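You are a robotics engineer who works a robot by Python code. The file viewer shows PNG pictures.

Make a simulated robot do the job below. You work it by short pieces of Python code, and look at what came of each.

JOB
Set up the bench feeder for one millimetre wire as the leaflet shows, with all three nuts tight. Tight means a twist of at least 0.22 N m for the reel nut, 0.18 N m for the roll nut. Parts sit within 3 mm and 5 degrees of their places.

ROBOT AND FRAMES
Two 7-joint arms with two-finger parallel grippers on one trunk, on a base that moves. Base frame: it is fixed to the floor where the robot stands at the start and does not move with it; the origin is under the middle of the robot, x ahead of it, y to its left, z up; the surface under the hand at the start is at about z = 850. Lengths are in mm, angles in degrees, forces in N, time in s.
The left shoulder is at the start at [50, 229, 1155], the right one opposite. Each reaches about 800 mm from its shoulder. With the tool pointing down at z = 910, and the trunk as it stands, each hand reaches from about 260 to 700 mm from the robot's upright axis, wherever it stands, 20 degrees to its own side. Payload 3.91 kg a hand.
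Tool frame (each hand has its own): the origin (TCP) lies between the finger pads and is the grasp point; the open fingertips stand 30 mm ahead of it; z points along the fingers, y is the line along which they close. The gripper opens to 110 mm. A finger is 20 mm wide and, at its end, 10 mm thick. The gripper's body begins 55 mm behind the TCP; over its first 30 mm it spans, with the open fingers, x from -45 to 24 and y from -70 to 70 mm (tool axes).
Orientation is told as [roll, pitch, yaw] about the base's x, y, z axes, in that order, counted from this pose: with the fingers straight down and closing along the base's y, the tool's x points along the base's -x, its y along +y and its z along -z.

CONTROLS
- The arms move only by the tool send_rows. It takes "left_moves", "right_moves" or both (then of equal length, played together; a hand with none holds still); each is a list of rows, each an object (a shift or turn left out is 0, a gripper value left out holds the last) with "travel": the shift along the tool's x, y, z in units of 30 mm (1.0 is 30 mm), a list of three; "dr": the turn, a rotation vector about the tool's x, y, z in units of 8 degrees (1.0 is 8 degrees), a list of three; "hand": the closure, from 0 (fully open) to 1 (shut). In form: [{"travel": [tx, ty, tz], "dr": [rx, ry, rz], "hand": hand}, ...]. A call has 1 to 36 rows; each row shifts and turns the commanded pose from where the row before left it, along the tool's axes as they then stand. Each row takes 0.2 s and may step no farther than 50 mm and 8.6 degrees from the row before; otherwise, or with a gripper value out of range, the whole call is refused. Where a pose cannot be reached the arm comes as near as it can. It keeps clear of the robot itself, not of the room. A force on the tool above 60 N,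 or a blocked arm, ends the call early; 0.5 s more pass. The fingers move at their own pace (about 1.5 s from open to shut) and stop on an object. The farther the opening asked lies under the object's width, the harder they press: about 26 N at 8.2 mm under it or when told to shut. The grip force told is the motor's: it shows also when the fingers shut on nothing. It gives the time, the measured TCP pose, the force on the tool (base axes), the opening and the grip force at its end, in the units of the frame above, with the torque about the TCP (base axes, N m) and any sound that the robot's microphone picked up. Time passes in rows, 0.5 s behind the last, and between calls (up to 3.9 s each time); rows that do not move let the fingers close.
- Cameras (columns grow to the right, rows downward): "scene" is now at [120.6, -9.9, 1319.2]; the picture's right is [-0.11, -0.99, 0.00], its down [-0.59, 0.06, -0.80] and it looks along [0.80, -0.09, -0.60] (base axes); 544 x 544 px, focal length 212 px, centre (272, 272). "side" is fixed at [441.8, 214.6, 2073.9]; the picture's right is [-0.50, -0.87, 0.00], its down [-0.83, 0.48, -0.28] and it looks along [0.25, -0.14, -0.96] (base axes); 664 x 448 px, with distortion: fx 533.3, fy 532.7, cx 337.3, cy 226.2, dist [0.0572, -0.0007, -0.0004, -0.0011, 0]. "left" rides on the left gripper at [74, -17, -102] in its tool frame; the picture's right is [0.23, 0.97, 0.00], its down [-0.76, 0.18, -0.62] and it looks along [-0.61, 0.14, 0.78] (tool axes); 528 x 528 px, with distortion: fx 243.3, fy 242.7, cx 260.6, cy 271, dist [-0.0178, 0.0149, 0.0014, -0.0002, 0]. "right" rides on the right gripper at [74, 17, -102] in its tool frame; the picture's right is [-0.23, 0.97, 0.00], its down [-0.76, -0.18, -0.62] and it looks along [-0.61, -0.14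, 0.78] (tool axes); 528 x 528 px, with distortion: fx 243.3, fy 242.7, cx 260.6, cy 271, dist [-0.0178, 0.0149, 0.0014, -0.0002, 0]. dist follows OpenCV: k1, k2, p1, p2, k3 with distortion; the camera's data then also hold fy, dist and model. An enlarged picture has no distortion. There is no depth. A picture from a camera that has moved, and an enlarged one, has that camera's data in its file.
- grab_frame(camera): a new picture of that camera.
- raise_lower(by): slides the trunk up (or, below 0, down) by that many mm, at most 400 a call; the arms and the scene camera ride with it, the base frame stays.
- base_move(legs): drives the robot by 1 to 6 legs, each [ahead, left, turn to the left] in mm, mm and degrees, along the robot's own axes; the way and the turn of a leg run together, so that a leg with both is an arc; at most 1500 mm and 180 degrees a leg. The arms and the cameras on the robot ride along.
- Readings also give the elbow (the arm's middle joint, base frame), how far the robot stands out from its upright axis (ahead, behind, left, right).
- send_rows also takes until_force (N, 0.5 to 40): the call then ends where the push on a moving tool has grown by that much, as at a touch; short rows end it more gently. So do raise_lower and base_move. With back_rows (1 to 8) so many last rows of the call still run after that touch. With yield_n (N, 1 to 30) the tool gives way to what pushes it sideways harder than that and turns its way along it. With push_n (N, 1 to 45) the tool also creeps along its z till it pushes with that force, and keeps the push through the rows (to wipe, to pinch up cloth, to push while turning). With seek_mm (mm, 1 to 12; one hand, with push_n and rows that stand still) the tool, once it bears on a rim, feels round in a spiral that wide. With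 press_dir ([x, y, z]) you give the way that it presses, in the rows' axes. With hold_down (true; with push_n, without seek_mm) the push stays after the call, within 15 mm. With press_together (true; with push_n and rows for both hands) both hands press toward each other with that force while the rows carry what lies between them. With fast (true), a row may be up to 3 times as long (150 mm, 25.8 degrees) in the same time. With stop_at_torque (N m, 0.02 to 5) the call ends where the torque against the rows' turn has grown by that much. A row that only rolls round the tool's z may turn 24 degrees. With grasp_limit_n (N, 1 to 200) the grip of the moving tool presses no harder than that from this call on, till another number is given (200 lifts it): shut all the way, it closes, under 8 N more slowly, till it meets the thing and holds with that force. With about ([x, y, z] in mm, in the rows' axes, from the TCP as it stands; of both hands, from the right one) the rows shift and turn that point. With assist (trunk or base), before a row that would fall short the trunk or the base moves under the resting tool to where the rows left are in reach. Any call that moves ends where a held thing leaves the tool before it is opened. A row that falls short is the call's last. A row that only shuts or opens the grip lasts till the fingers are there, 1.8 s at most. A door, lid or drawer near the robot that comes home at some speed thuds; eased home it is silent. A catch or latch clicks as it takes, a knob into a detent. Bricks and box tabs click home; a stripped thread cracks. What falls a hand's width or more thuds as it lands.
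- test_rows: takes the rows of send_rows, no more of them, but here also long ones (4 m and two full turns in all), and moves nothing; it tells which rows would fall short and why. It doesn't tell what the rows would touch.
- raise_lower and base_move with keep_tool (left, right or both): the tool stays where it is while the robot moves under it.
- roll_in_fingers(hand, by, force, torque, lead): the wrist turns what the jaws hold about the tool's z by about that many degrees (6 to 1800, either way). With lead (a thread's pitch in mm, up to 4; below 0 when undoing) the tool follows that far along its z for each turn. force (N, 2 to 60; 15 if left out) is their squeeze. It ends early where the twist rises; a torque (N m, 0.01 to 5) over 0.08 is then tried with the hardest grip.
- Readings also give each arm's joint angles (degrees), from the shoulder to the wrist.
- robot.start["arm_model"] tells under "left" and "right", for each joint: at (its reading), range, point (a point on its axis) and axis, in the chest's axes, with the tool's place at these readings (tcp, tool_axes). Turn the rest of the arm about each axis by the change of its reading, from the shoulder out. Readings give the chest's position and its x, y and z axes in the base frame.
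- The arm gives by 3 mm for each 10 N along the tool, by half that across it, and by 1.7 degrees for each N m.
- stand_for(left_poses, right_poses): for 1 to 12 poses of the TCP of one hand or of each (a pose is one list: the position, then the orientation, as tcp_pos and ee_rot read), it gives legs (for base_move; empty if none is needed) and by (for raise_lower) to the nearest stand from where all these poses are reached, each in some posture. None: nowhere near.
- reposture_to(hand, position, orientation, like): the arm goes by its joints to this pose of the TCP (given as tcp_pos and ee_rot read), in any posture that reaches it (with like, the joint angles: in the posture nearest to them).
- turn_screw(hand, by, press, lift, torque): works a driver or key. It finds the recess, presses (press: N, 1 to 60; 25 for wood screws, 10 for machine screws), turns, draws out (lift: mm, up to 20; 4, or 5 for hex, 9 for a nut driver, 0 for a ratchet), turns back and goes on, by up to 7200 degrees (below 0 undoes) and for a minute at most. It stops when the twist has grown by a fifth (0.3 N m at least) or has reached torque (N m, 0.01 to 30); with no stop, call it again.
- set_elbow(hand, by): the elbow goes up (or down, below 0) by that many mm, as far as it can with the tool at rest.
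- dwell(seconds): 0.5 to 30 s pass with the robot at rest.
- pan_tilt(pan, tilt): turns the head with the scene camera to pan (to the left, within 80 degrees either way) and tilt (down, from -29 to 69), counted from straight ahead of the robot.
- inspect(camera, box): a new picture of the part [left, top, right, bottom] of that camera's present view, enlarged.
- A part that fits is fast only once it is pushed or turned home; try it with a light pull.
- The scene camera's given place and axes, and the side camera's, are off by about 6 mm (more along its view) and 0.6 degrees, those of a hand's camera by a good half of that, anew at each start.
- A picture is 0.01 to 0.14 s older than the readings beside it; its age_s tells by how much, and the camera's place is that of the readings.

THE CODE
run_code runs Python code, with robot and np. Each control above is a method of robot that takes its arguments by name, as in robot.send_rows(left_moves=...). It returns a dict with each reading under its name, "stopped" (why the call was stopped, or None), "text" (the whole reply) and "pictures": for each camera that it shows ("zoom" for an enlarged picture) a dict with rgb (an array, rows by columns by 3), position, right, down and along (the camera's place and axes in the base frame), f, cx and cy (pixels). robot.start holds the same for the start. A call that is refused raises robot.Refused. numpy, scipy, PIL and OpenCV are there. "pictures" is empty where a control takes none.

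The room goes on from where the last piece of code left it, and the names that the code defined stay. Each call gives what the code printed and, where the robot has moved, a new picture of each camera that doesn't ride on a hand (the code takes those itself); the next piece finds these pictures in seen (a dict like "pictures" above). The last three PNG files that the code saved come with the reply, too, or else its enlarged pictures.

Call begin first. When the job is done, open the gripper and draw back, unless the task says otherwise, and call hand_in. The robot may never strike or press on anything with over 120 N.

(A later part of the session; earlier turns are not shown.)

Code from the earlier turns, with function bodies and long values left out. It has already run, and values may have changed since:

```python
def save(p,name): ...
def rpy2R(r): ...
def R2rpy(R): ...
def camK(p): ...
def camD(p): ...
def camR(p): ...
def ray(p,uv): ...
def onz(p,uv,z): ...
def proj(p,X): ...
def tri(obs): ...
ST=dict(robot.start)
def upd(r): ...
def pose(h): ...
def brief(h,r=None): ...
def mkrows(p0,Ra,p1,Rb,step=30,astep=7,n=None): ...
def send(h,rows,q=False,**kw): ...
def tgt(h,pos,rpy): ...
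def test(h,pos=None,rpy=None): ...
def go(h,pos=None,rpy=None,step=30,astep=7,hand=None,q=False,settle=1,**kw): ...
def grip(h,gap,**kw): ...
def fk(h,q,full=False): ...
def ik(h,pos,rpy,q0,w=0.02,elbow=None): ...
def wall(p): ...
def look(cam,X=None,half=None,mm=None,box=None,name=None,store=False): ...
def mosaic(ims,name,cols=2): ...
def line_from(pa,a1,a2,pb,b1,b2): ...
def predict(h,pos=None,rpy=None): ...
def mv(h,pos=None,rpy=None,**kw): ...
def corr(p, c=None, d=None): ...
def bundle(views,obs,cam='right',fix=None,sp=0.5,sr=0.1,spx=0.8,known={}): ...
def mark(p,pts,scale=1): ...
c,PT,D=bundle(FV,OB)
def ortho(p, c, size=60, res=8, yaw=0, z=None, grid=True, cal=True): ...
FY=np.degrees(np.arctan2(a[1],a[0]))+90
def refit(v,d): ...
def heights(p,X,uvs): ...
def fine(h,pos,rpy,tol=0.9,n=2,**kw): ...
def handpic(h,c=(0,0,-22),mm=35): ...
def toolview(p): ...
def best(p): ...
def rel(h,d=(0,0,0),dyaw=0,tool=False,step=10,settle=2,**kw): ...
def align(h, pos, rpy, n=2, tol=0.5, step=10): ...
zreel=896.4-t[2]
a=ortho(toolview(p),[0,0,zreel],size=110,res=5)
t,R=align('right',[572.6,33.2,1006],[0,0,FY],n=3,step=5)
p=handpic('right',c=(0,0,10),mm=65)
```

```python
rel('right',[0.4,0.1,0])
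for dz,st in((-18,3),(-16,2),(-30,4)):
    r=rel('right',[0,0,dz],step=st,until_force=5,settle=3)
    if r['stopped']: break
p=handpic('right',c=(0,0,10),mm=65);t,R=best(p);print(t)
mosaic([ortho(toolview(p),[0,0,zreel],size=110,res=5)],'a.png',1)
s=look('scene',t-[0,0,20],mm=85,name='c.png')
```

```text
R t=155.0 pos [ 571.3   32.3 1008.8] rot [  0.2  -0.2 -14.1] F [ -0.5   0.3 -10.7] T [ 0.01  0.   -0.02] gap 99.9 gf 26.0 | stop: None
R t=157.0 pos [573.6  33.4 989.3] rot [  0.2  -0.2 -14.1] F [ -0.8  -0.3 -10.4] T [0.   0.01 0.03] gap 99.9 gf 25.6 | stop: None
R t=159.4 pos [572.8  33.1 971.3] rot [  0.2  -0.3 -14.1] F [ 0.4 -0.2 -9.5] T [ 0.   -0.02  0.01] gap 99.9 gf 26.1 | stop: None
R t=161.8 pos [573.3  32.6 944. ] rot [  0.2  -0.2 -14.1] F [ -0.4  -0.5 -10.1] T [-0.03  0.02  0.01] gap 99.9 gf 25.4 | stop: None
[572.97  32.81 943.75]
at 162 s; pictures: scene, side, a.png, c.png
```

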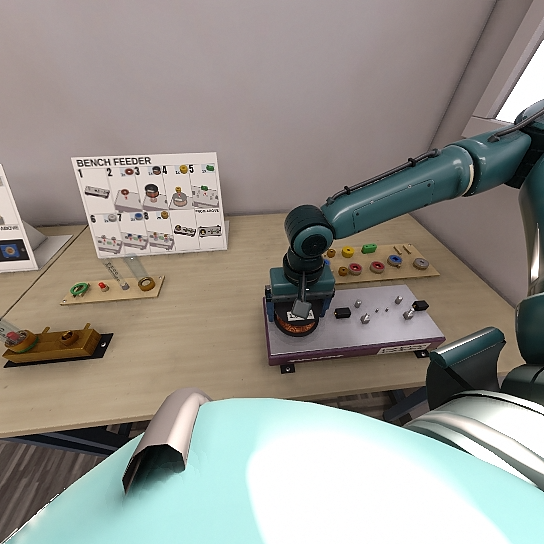

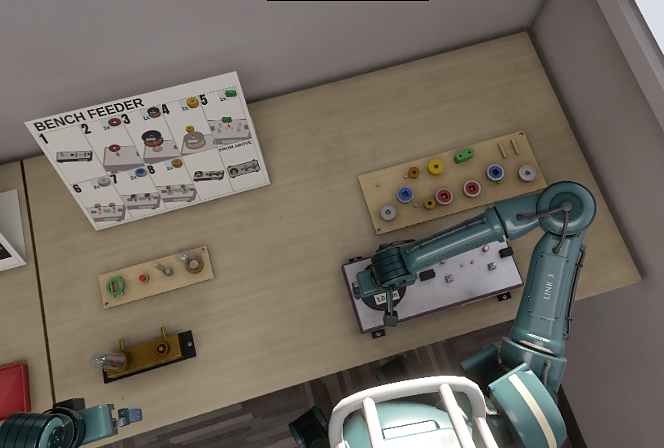

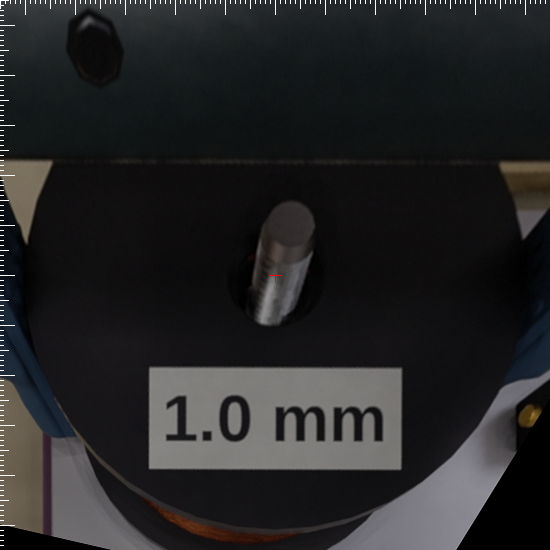

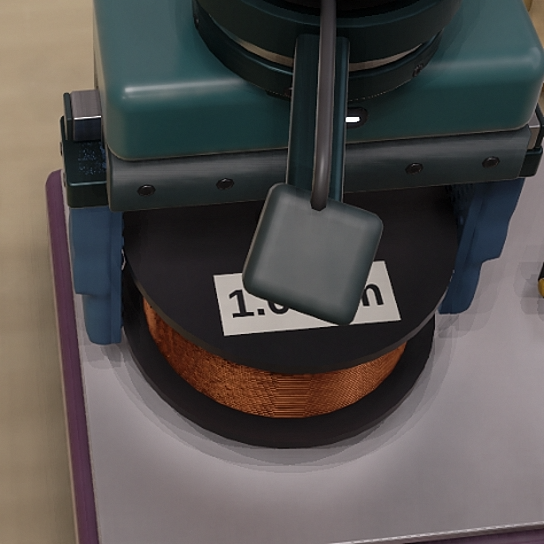

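```python
r=rel('right',[0,0,-12],step=1,until_force=8,settle=0)
upd(robot.dwell(seconds=0.6));brief('right')
t,R=best(look('right'));print(t)
if t[2]<939:
    grip('right',110)
    rel('right',[0,0,85],step=10)
    p=look('right',[572,33,955],mm=60);t,R=best(p)
    mosaic([ortho(p,PT['spindle'],z=952,size=110,res=5,yaw=FY),look('scene',[572,33,935],mm=70)],'a.png')
```

```text
R t=164.6 pos [573.2  32.7 937.8] rot [  0.1  -0.2 -14.1] F [ 0.3 -0.5 -8.5] T [-0.03  0.02 -0.03] gap 99.9 gf 26.1 | stop: stopped in row 11 (right hand): the force on the tool changed by as much as was asked; the commanded pose now lies on the row's line, as far along as the tool got
R t=165.2 pos [573.5  32.7 937.8] rot [  0.1  -0.2 -14.1] F [-0.1  0.  -9.1] T [-0.04  0.01  0.05] gap 99.9 gf 26.2 | stop: None
[573.65  33.27 936.73]
R t=166.2 pos [573.   32.8 937.8] rot [  0.2  -0.3 -14.1] F [ 0.7  0.4 -0.3] T [0.01 0.   0.01] gap 110.2 gf 0.1 | stop: None
R t=169.0 pos [ 572.1   32.4 1020.1] rot [  0.1  -0.2 -14.1] F [ 0.8  0.  -0.3] T [-0.02  0.01  0.01] gap 110.2 gf 0.0 | stop: None
at 169 s; pictures: scene, side, a.png
```

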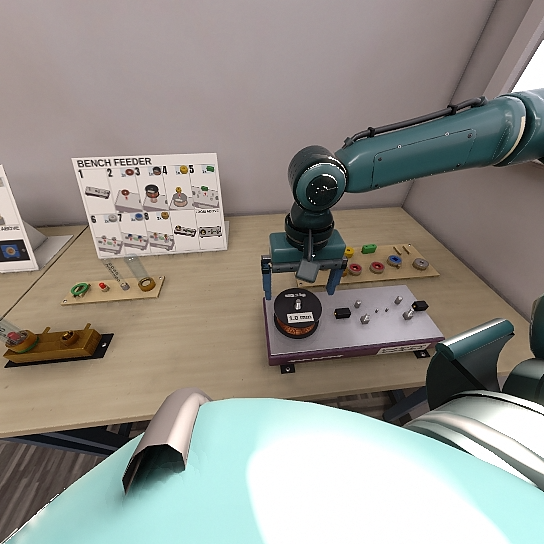

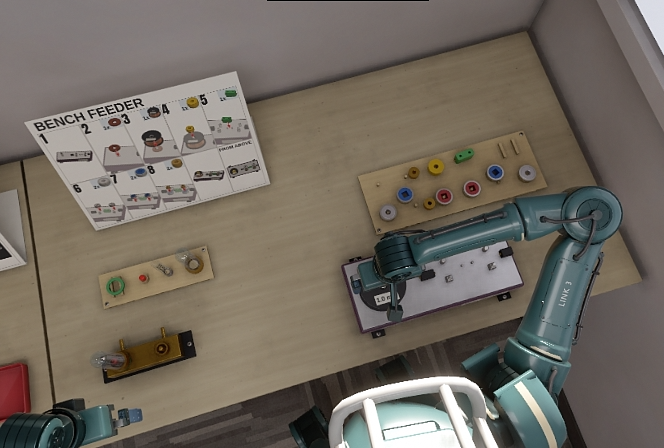

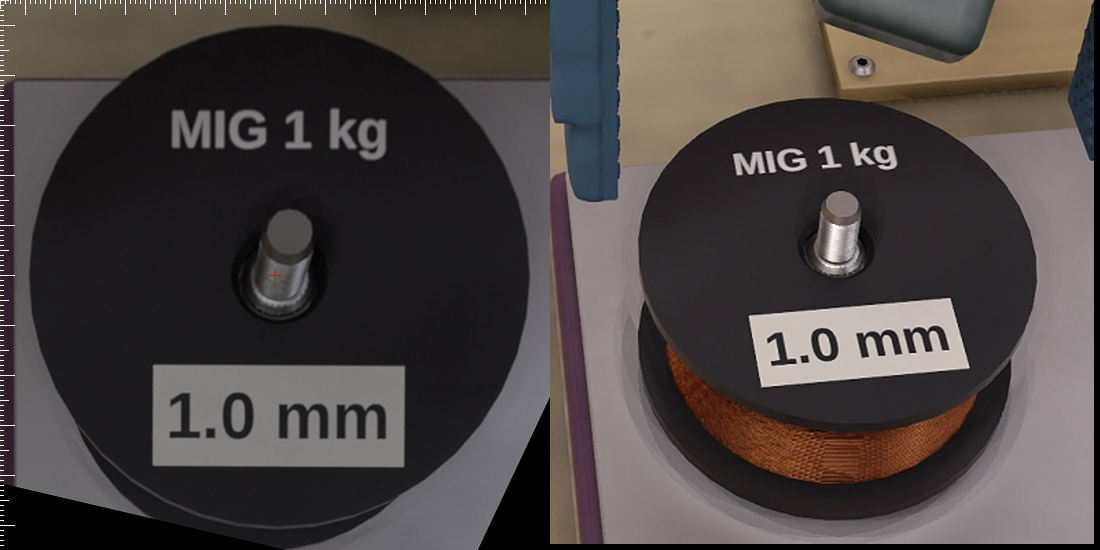

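```python
mv('right',[740,-220,1020],[0,0,FY],hand=1-52/110)
t,R=align('right',[762.5,-240.9,925],[0,0,FY],n=2,step=20)
p=handpic('right',c=(0,0,-44),mm=45);t,R=best(p)
mosaic([ortho(toolview(p),[0,0,881-t[2]],size=70,res=8),look('scene',[762.5,-241,872],mm=40)],'a.png');print(ST['right_joint angles'],ST['right_elbow'])
```

```text
R t=171.8 pos [ 739.5 -219.4 1021.4] rot [  0.3  -0.2 -14. ] F [-0.5  0.  -0.3] T [ 0.03 -0.01  0.  ] gap 51.3 gf 0.0 | stop: None
at [ 763.03 -241.04  923.66] [ -0.26  -0.01 -14.21]
[104.8, 54.3, -123.0, 69.0, 105.8, -74.0, 24.1] [471.2, -271.3, 1192.1]
at 174 s; pictures: scene, side, a.png
```

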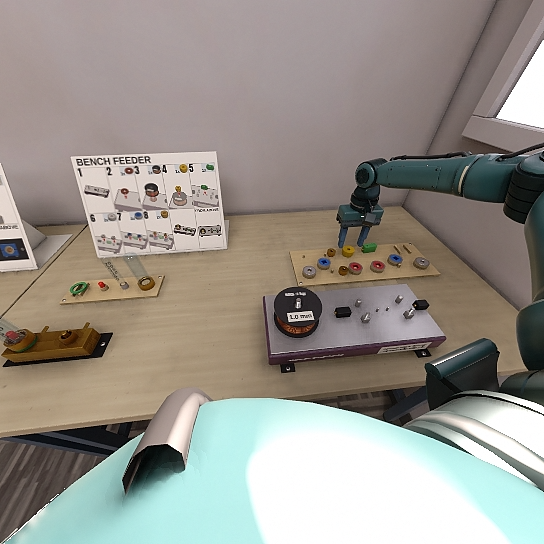

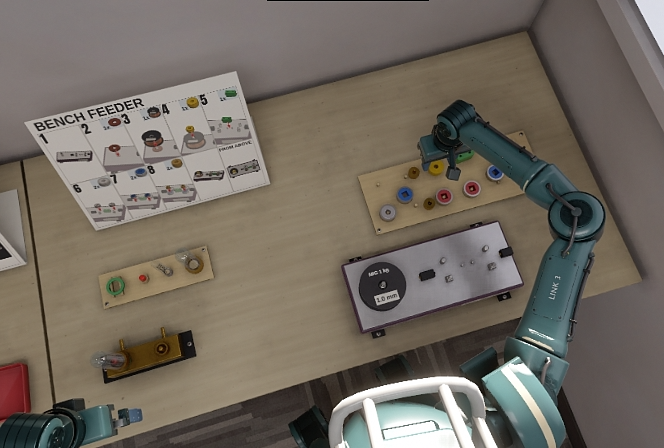

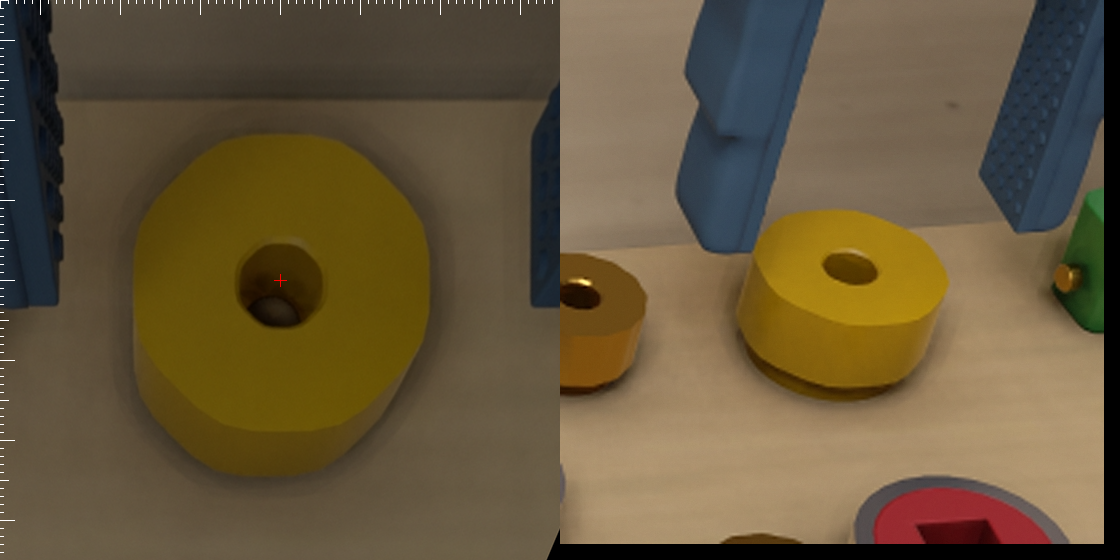

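```python
rel('right',[-0.3,-0.2,0],tool=True,settle=0)
r=rel('right',[0,0,895-t[2]],step=4,until_force=3)
if not r['stopped']:
    send('right',[{'hand':1.0},{},{},{}],grasp_limit_n=20)
    p=handpic('right',c=(0,0,-15),mm=40);t,R=best(p);print(t);zy=881-t[2]
    a=ortho(toolview(p),[0,0,zy],size=50,res=10)
    r=rel('right',[0,0,30],step=5,until_force=8)
    p=handpic('right',c=(0,0,-15),mm=40);t,R=best(p);print(t)
    mosaic([a,ortho(toolview(p),[0,0,zy],size=50,res=10)],'a.png')
    s=look('scene',t-[0,0,25],mm=40,name='c.png')
```

```text
R t=174.6 pos [ 761.3 -238.9  924.4] rot [ -0.2   0.  -14.2] F [ 0.5 -0.2 -0.3] T [ 0.   -0.01  0.01] gap 51.3 gf 0.1 | stop: None
R t=176.8 pos [ 761.1 -240.4  895.7] rot [ -0.3   0.  -14.2] F [1.  0.3 0.2] T [ 0.03  0.03 -0.03] gap 51.3 gf 0.0 | stop: None
R t=178.4 pos [ 761.1 -240.4  895.8] rot [ -0.2   0.  -14.2] F [-0.2  0.  -0.1] T [ 0.    0.02 -0.01] gap 37.1 gf 17.4 | stop: None
[ 760.32 -240.28  896.91]
R t=180.2 pos [ 760.9 -241.4  928. ] rot [ -0.2  -0.1 -14.2] F [ 0.5 -0.2  0.1] T [0.   0.02 0.01] gap 37.1 gf 17.1 | stop: None
[ 761.44 -240.1   927.02]
at 180 s; pictures: scene, side, a.png, c.png
```

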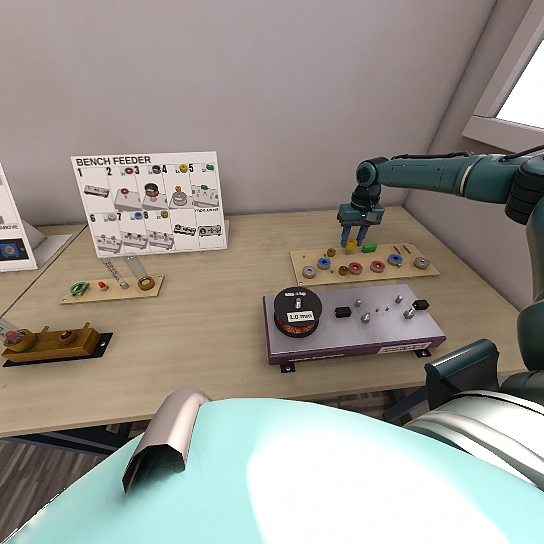

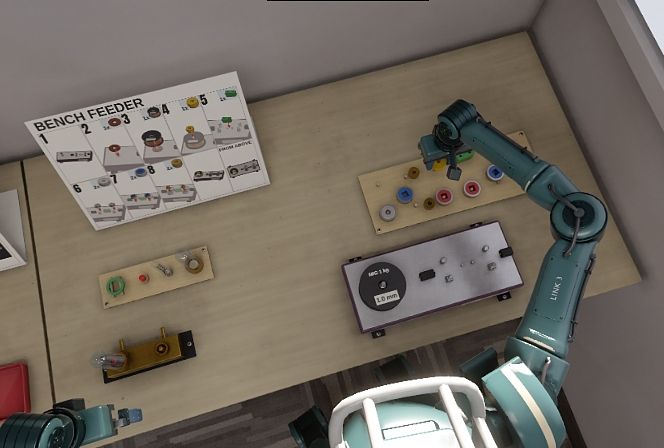

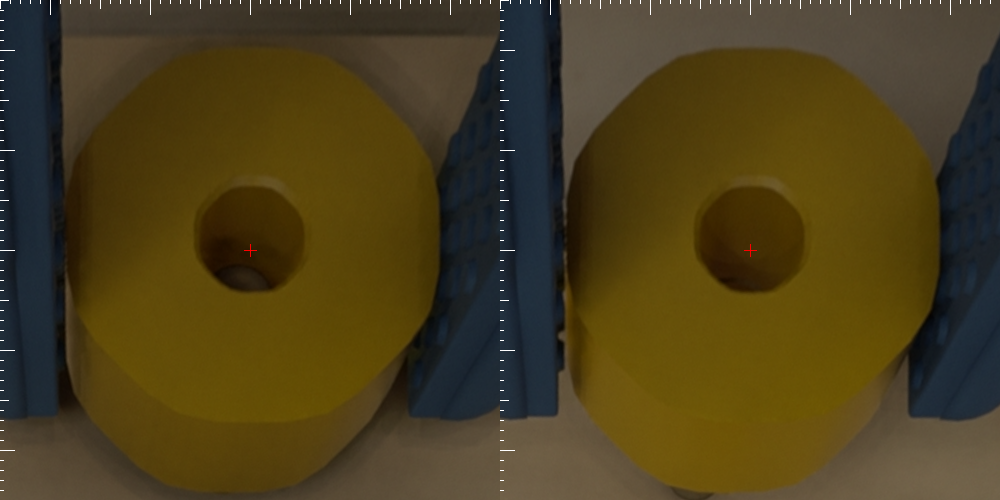

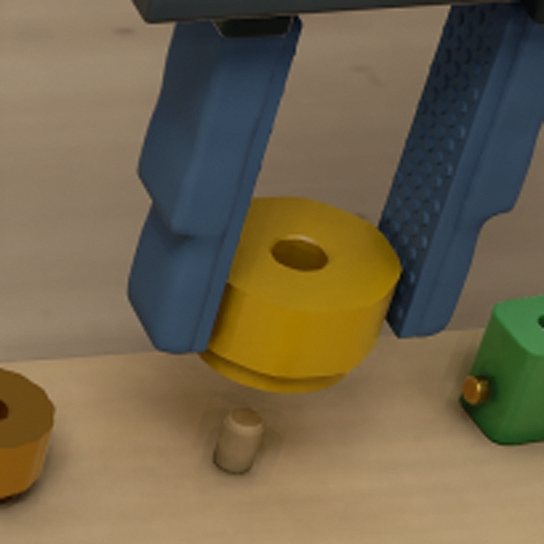

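```python
SP=np.array([572.4,33.1,971.])
def tcp_for(target,off,yaw,z):
    a=np.radians(yaw);return [target[0]-(np.cos(a)*off[0]-np.sin(a)*off[1]),target[1]-(np.sin(a)*off[0]+np.cos(a)*off[1]),z]
offy=np.array([1.4,-0.2])
mv('right',[750,-230,1040],[0,0,FY],step=20)
mv('right',tcp_for(SP,offy,76,1040),[0,0,76])
mv('right',tcp_for(SP,offy,166,1040),[0,0,166]);print(ST['right_joint angles'],ST['right_elbow'])
p=look('right',SP,mm=35);t,R=best(p);print(t)
mosaic([ortho(toolview(p),[0,0,zy],size=50,res=10),ortho(toolview(p),[0,0,971-t[2]],size=50,res=10)],'a.png')
s=look('scene',[572,33,985],mm=50,name='c.png')
```

```text
R t=181.9 pos [ 751.4 -230.8 1041.1] rot [  0.3   0.4 -14.1] F [-0.7  0.   0.3] T [-0.03  0.01 -0.01] gap 37.1 gf 17.3 | stop: None
R t=185.1 pos [ 568.9   33.  1035.7] rot [-0.3  0.1 75.9] F [ 0.4 -0.3  0.4] T [ 0.03  0.   -0.01] gap 37.1 gf 17.4 | stop: None
R t=188.0 pos [ 576.9   33.6 1039.9] rot [ -0.1   0.  166.3] F [-0.2  1.  -0.7] T [-0.01  0.07  0.01] gap 37.1 gf 17.3 | stop: None
[113.8, 49.8, -100.4, 126.9, 106.9, -87.3, -91.1] [479.1, -251.8, 1239.4]
[ 575.58   33.37 1040.83]
at 188 s; pictures: scene, side, a.png, c.png
```

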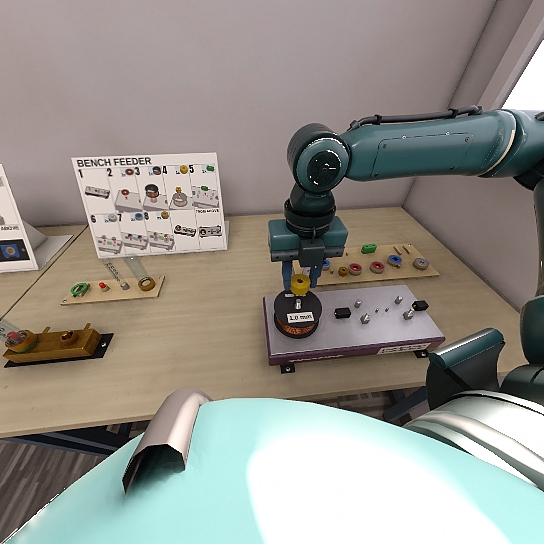

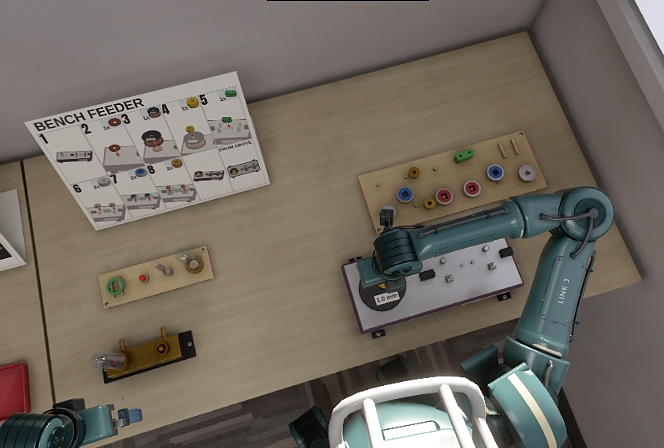

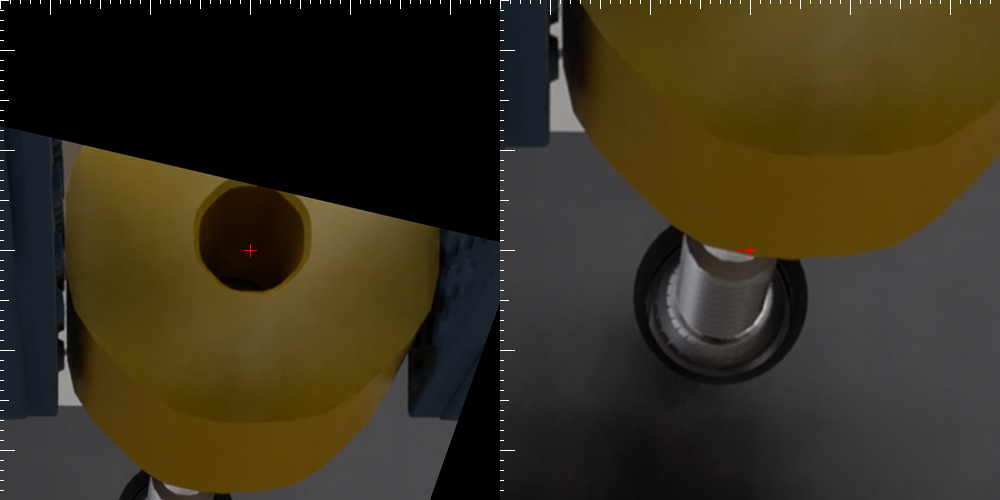

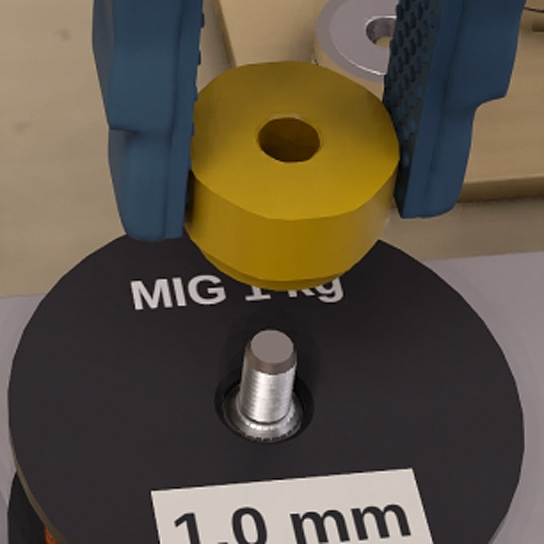

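```python
rel('right',[1.2,2.1,5],tool=True)
p=look('right',SP,mm=35);t,R=best(p);print(t,R2rpy(R))
mosaic([ortho(toolview(p),[0,0,971-t[2]],size=30,res=16),ortho(toolview(p),[0,0,951.5-t[2]],size=30,res=16)],'a.png')
```

```text
R t=188.7 pos [ 572.9   31.1 1045.9] rot [ -0.1   0.  166.2] F [ 0.8  0.1 -0.2] T [ 0.   -0.02 -0.03] gap 37.1 gf 17.4 | stop: None
[ 573.64   31.43 1045.71] [ -0.14   0.03 166.17]
at 189 s; pictures: scene, side, a.png
```

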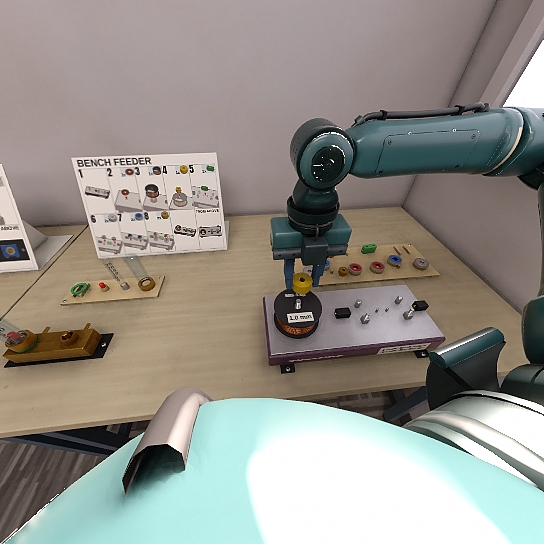

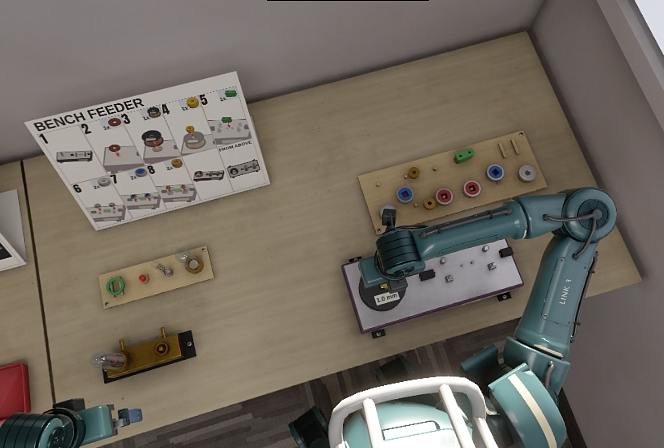

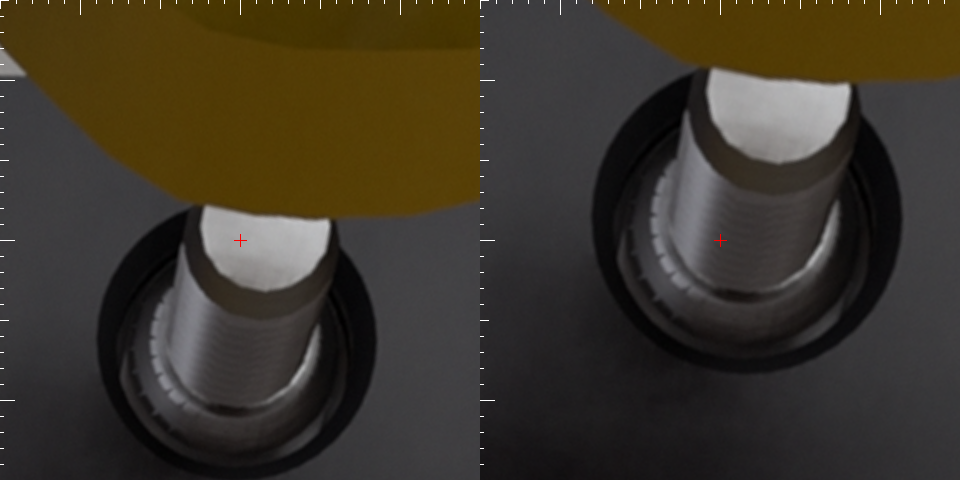

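```python
rel('right',[-0.2,-1.3,0],tool=True,settle=3)
p=look('right',SP,mm=35);t,R=best(p);print(t,R2rpy(R))
a=ortho(toolview(p),[0,0,971-t[2]],size=30,res=16)
p1=look('right',[572,33,951.5],mm=65)
rel('right',[0,0,1013-t[2]],step=6,settle=3)
p=look('right',[572,33,951.5],mm=65);t2,R=best(p);print(t2,R2rpy(R))
mosaic([a,ortho(toolview(p1),[0,0,951.5-t[2]],size=120,res=4),ortho(toolview(p),[0,0,951.5-t2[2]],size=120,res=4)],'a.png',3)
s=look('scene',[572,33,975],mm=40,name='c.png')
```

```text
R t=189.6 pos [ 573.5   32.3 1045.3] rot [ -0.1   0.  166.2] F [-0.1 -0.4  0.1] T [-0.03  0.01  0.02] gap 37.1 gf 17.6 | stop: None
[ 574.31   32.48 1045.36] [ -0.13   0.04 166.17]
R t=191.5 pos [ 574.7   31.8 1012.2] rot [ -0.1   0.  166.2] F [-0.5  0.2 -0.2] T [ 0.   -0.04  0.01] gap 37.1 gf 16.9 | stop: None
[ 573.73   32.23 1012.83] [ -0.1   -0.03 166.17]
at 192 s; pictures: scene, side, a.png, c.png
```

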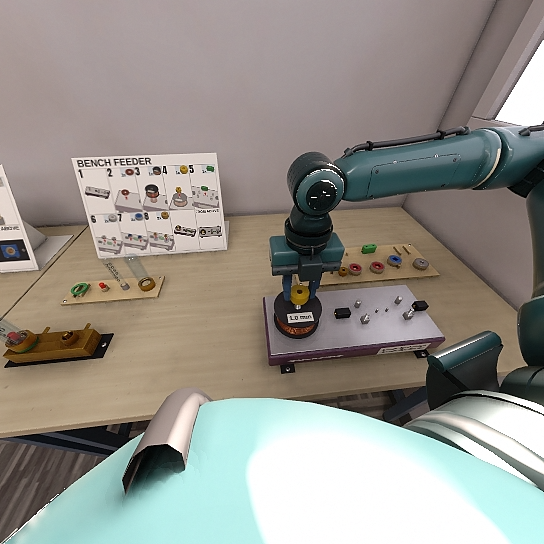

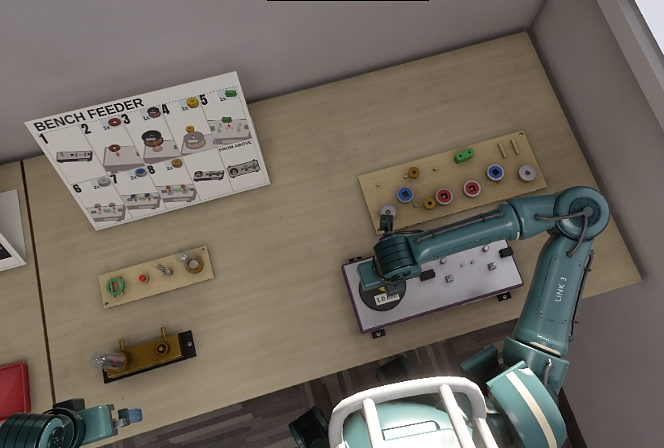

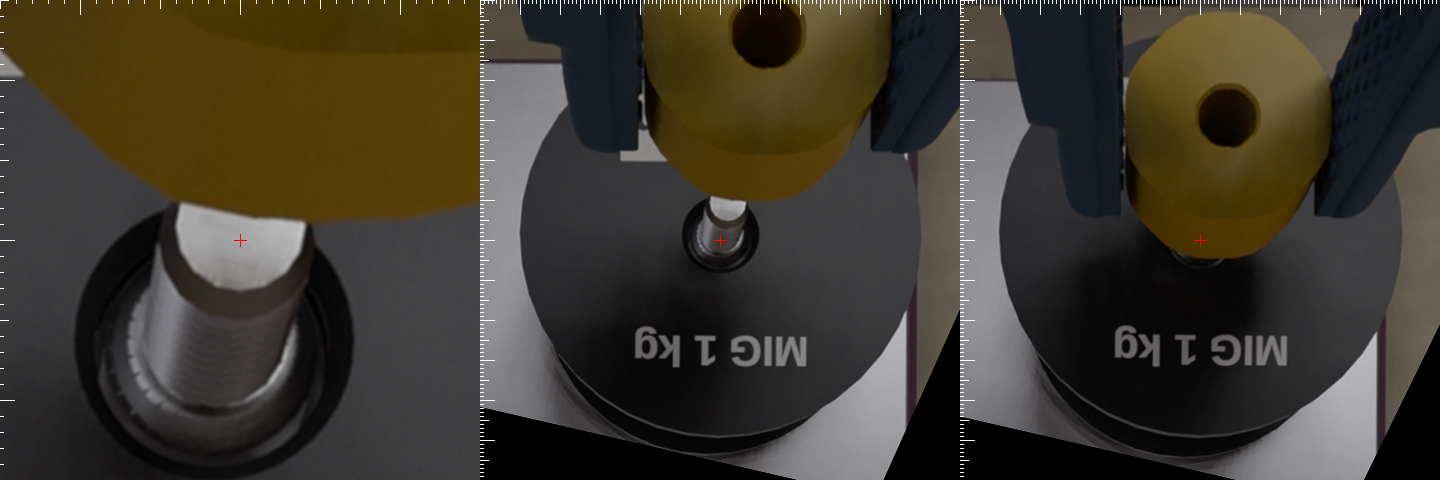

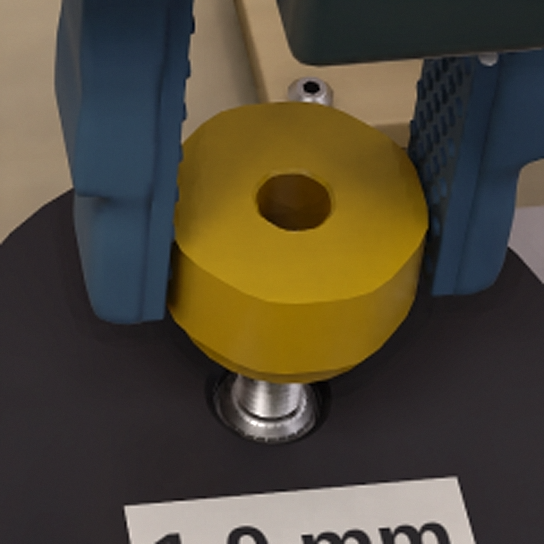

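```python
r=rel('right',[0,0,-14],step=1,until_force=3,settle=0)
p=handpic('right',c=(0,0,-15),mm=40);t,R=best(p);print(t);a=ortho(toolview(p),[0,0,zy],size=50,res=10)
r=send('right',[{}]*4,push_n=4);print(best(look('right'))[0])
r=send('right',[{'dr':[0,0,1.0]}]*30,push_n=4,stop_at_torque=0.15,about=[-1.4,-0.2,30]);print(r['text'])
p=handpic('right',c=(0,0,-15),mm=40);t,R=best(p);print(t)
mosaic([a,ortho(toolview(p),[0,0,zy],size=50,res=10)],'a.png')
s=look('scene',[572,33,975],mm=40,name='c.png')
```

```text
R t=194.7 pos [573.6  33.1 998.8] rot [ -0.1   0.  166.2] F [0.  0.3 0.1] T [ 0.    0.   -0.01] gap 37.1 gf 17.3 | stop: None
[573.36  32.32 999.11]
R t=195.6 pos [572.8  32.9 995.8] rot [ -0.2  -0.1 166.2] F [-2.6  0.6  3.5] T [0.08 0.04 0.01] gap 37.1 gf 17.1 | stop: None
[572.55  32.86 995.02]
R t=202.0 pos [572.   33.5 993.4] rot [ -0.3   0.  -73.9] F [-1.5  0.7  3.2] T [-0.01  0.01  0.01] gap 37.1 gf 17.2 | stop: None
clock: 202.0
left_tcp_pos: [589.4, 589.5, 1129.6]
left_ee_rot: [0.0, -0.1, -14.1]
left_wrist_force: [-0.7, -1.1, -0.7]
left_wrist_torque: [0.0, 0.01, 0.0]
left_finger_gap: 109.9
left_gripper_force: 0.1
left_joint angles: [123.8, 78.6, -96.3, 110.3, 106.3, -112.6, 20.5]
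left_elbow: [352.0, 731.4, 1196.6]
right_tcp_pos: [572.0, 33.5, 993.4]
right_ee_rot: [-0.3, 0.0, -73.9]
right_wrist_force: [-1.5, 0.7, 3.2]
right_wrist_torque: [-0.01, 0.01, 0.01]
right_finger_gap: 37.1
right_gripper_force: 17.2
right_joint angles: [109.5, 49.5, -105.5, 129.2, 99.8, -81.9, 150.9]
right_elbow: [488.2, -253.1, 1221.7]
right joints allow a turn about the tool's z of: [20.0, -320.0]
trunk travel left (down, up): [-376.0, 127.0]
robot x, y, heading: [233.5, 198.9, -0.1]
stands out: [403.0, 295.0, 591.0, 517.0]
chest position: [233.2, 200.2, 1156.3]
chest axes: [[1.0, -0.0017, 0.0004], [0.0017, 1.0, -0.0002], [-0.0004, 0.0002, 1.0]]
head pan, tilt: [-20.1, 44.9]
[572.52  33.88 993.96]
at 202 s; pictures: scene, side, a.png, c.png
```

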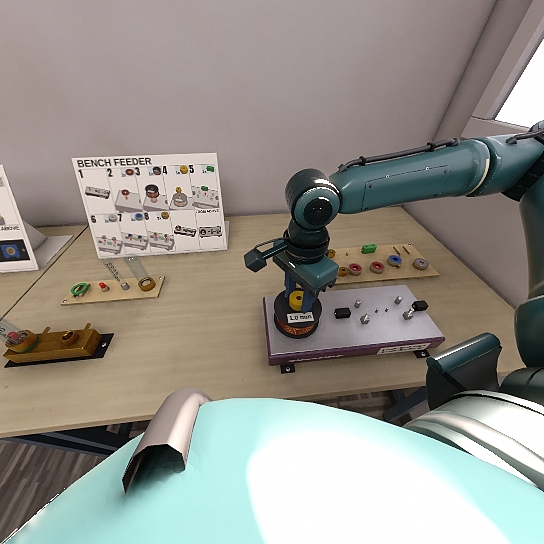

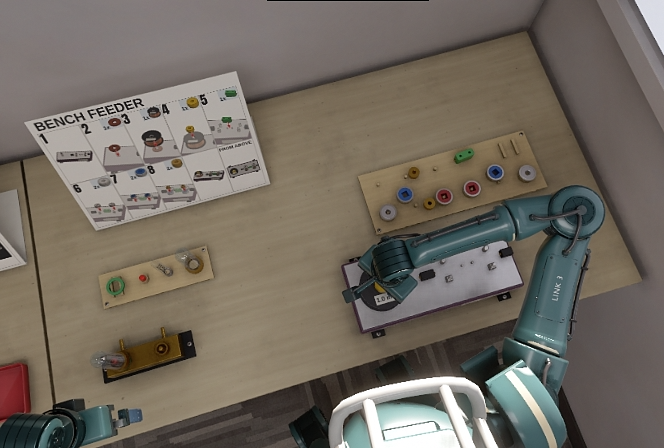

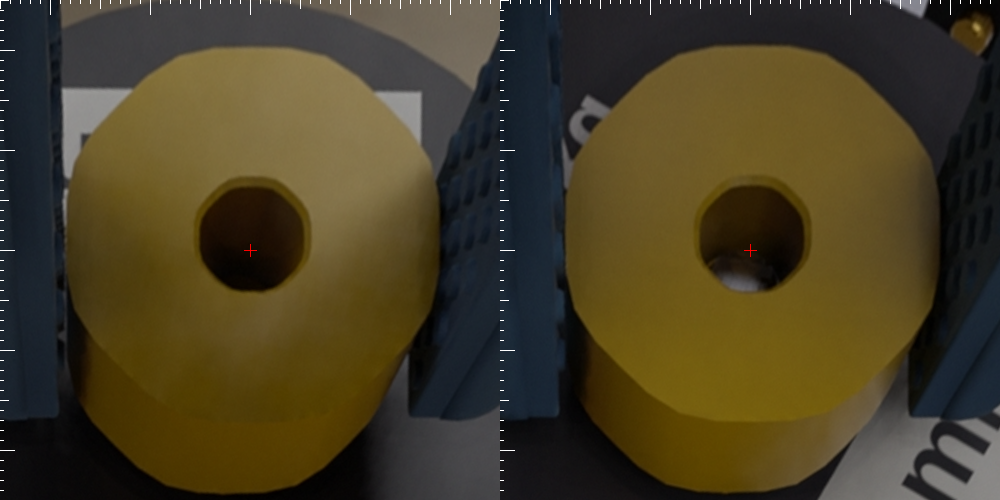

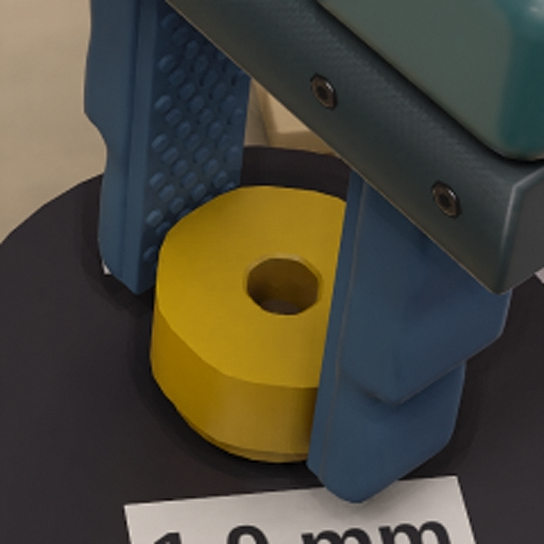

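```python
grip('right',48)
p=handpic('right',c=(0,0,-15),mm=40);t,R=best(p);print(t);a=ortho(toolview(p),[0,0,zy],size=50,res=10)
rel('right',[1.3,-0.1,0],tool=True)
send('right',[{'dr':[0,0,-2.5]}]*9+[{}]*3)
p=handpic('right',c=(0,0,-15),mm=40);t,R=best(p);print(t)
mosaic([a,ortho(toolview(p),[0,0,zy],size=50,res=10)],'a.png')
```

```text
R t=203.0 pos [572.7  34.5 993.6] rot [ -0.3   0.  -73.9] F [-0.2 -0.8  0.3] T [-0.02 -0.02 -0.02] gap 48.2 gf 0.0 | stop: None
[573.08  34.24 993.37]
R t=203.7 pos [572.7  34.5 993.7] rot [ -0.3   0.  -73.9] F [ 0.6  0.2 -0.4] T [-0.01  0.   -0.03] gap 48.2 gf 0.0 | stop: None
R t=206.2 pos [572.8  34.2 992.8] rot [  0.2  -0.2 106.2] F [-0.5 -0.3  0.6] T [-0.04 -0.04  0.01] gap 48.2 gf 0.1 | stop: None
[573.05  33.19 992.28]
at 206 s; pictures: scene, side, a.png
```

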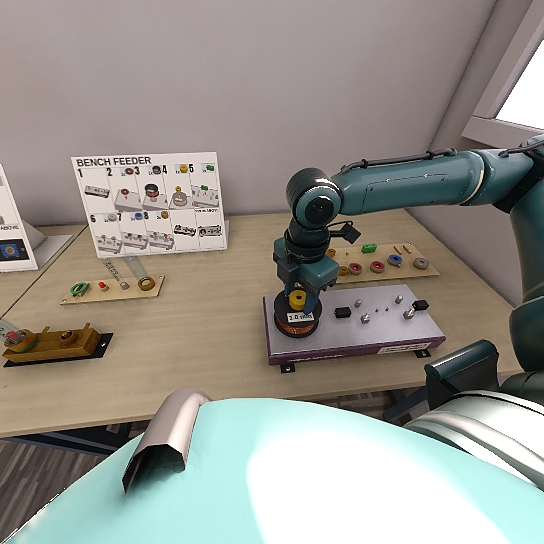

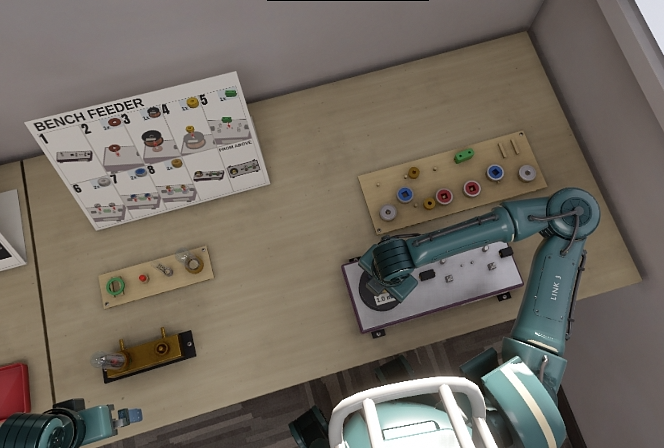

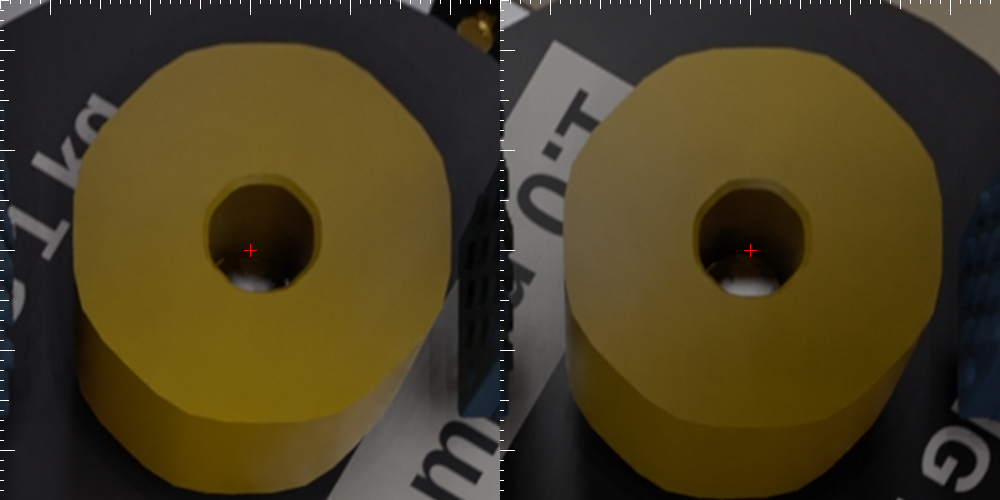

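```python
rel('right',[0.4,-0.3,0],tool=True)
r=upd(robot.roll_in_fingers(hand='right',by=720,force=15,torque=0.30,lead=1.5));print(r['text'])
p=handpic('right',c=(0,0,-15),mm=40);t,R=best(p);print(t)
mosaic([ortho(toolview(p),[0,0,zy],size=50,res=10),look('scene',[572,33,965],mm=40)],'a.png')
```

```text
R t=206.9 pos [573.9  35.  993.2] rot [  0.1  -0.1 106.1] F [ 0.5 -0.3 -0.3] T [ 0.   -0.02  0.03] gap 48.2 gf 0.1 | stop: None
clock: 246.7
left_tcp_pos: [589.7, 589.3, 1129.5]
left_ee_rot: [0.0, -0.1, -14.1]
left_wrist_force: [0.0, 0.1, -0.2]
left_mean force: [0.05, 0.06, -0.1]
left_wrist_torque: [-0.03, -0.01, -0.03]
left_finger_gap: 109.9
left_gripper_force: 0.1
left_joint angles: [124.0, 78.5, -96.1, 110.0, 106.5, -112.8, 20.5]
left_elbow: [354.4, 729.9, 1193.8]
right_tcp_pos: [571.7, 33.4, 992.1]
right_ee_rot: [0.1, 0.0, -73.5]
right_wrist_force: [-0.4, 0.0, 1.4]
right_mean force: [0.17, 0.18, 0.15]
right_wrist_torque: [0.01, 0.02, 0.0]
right_finger_gap: 57.1
right_gripper_force: 0.0
right_joint angles: [72.3, 47.7, -64.4, 129.5, 88.4, -106.8, 152.3]
right_elbow: [496.1, -246.3, 1095.5]
trunk travel left (down, up): [-374.0, 129.0]
robot x, y, heading: [233.5, 198.9, -0.1]
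stands out: [403.0, 295.0, 590.0, 514.0]
chest position: [233.4, 201.0, 1154.7]
chest axes: [[1.0, -0.0017, 0.0], [0.0017, 1.0, 0.0], [0.0, 0.0, 1.0]]
head pan, tilt: [-20.1, 44.9]
fingers rolled: 720.0
strokes: 5
[572.41  32.31 991.72]
at 247 s; pictures: scene, side, a.png
```

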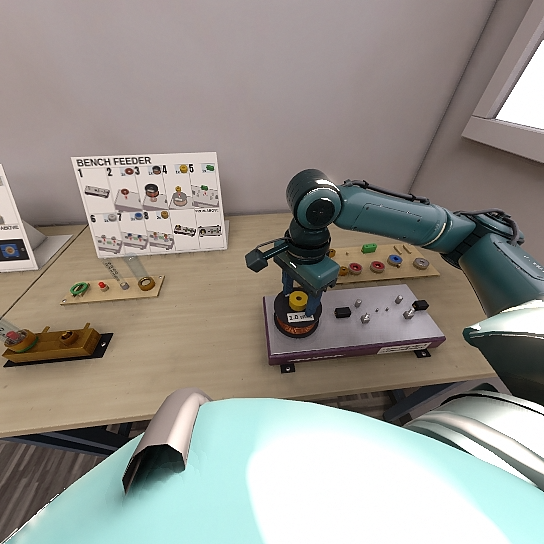

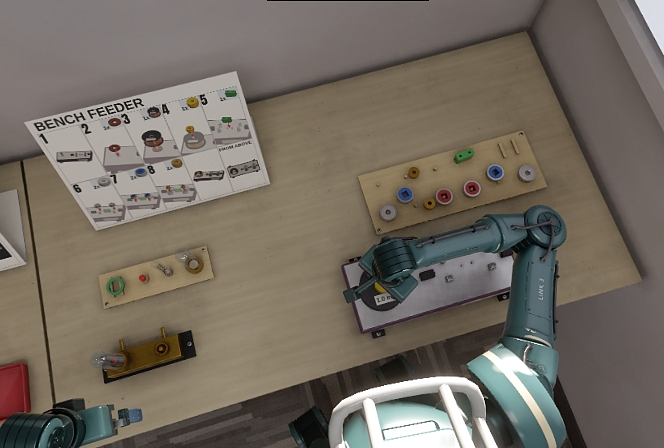

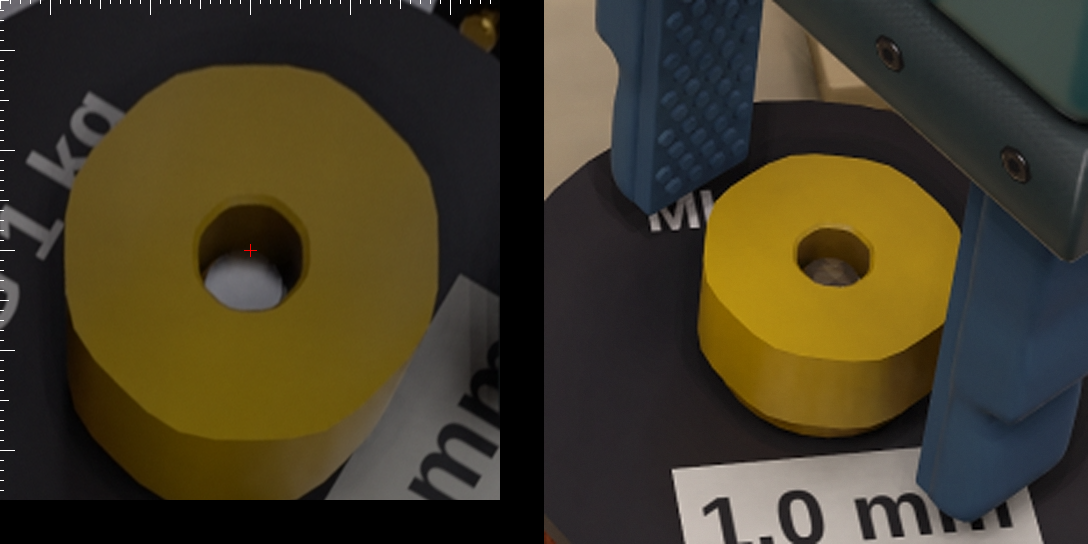

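```python
r=upd(robot.set_elbow(hand='right',by=130));brief('right');print(ST['right_joint angles'],ST['right_elbow'])
send('right',[{'dr':[0,0,-2.5]}]*9+[{}]*3)
p=handpic('right',c=(0,0,-15),mm=40);t,R=best(p);print(t);a=ortho(toolview(p),[0,0,zy],size=50,res=10)
r=upd(robot.roll_in_fingers(hand='right',by=900,force=15,torque=0.30,lead=1.5));print('\n'.join(l for l in r['text'].split('\n') if not l.startswith('left')))
p=handpic('right',c=(0,0,-15),mm=40);t,R=best(p);print(t)
mosaic([a,ortho(toolview(p),[0,0,zy],size=50,res=10),look('scene',[572,33,965],mm=40)],'a.png',3)
```

```text
R t=248.3 pos [571.7  33.2 991.8] rot [  0.1   0.1 -73.5] F [ 0.5 -0.2 -0.2] T [0.   0.   0.02] gap 57.1 gf 0.1 | stop: None
[108.3, 50.2, -104.3, 129.5, 98.9, -82.5, 150.7] [488.8, -254.7, 1217.9]
R t=250.7 pos [571.9  33.2 992. ] rot [ -0.1  -0.3 106.4] F [-1.1 -0.7 -0.1] T [0. 0. 0.] gap 57.1 gf 0.0 | stop: None
[572.21  32.89 991.42]
clock: 288.5
right_tcp_pos: [572.1, 32.6, 990.6]
right_ee_rot: [0.2, -0.2, -4.9]
right_wrist_force: [-0.5, -0.6, 0.3]
right_mean force: [-0.13, 0.05, 0.09]
right_wrist_torque: [-0.01, 0.01, -0.02]
right_finger_gap: 56.8
right_gripper_force: 0.1
right_joint angles: [81.1, 50.0, -74.3, 129.6, 90.9, -100.3, 83.7]
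right_elbow: [494.9, -252.9, 1124.1]
trunk travel left (down, up): [-373.0, 130.0]
robot x, y, heading: [233.5, 198.9, -0.1]
stands out: [403.0, 295.0, 590.0, 519.0]
chest position: [233.6, 201.1, 1152.5]
chest axes: [[1.0, -0.0017, 0.0], [0.0017, 1.0, 0.0], [0.0, 0.0, 1.0]]
head pan, tilt: [-20.1, 44.9]
fingers rolled: 490.0
strokes: 5
stopped: the twist at the wrist rose to the torque asked for
[571.97  33.16 990.3 ]
at 289 s; pictures: scene, side, a.png
```

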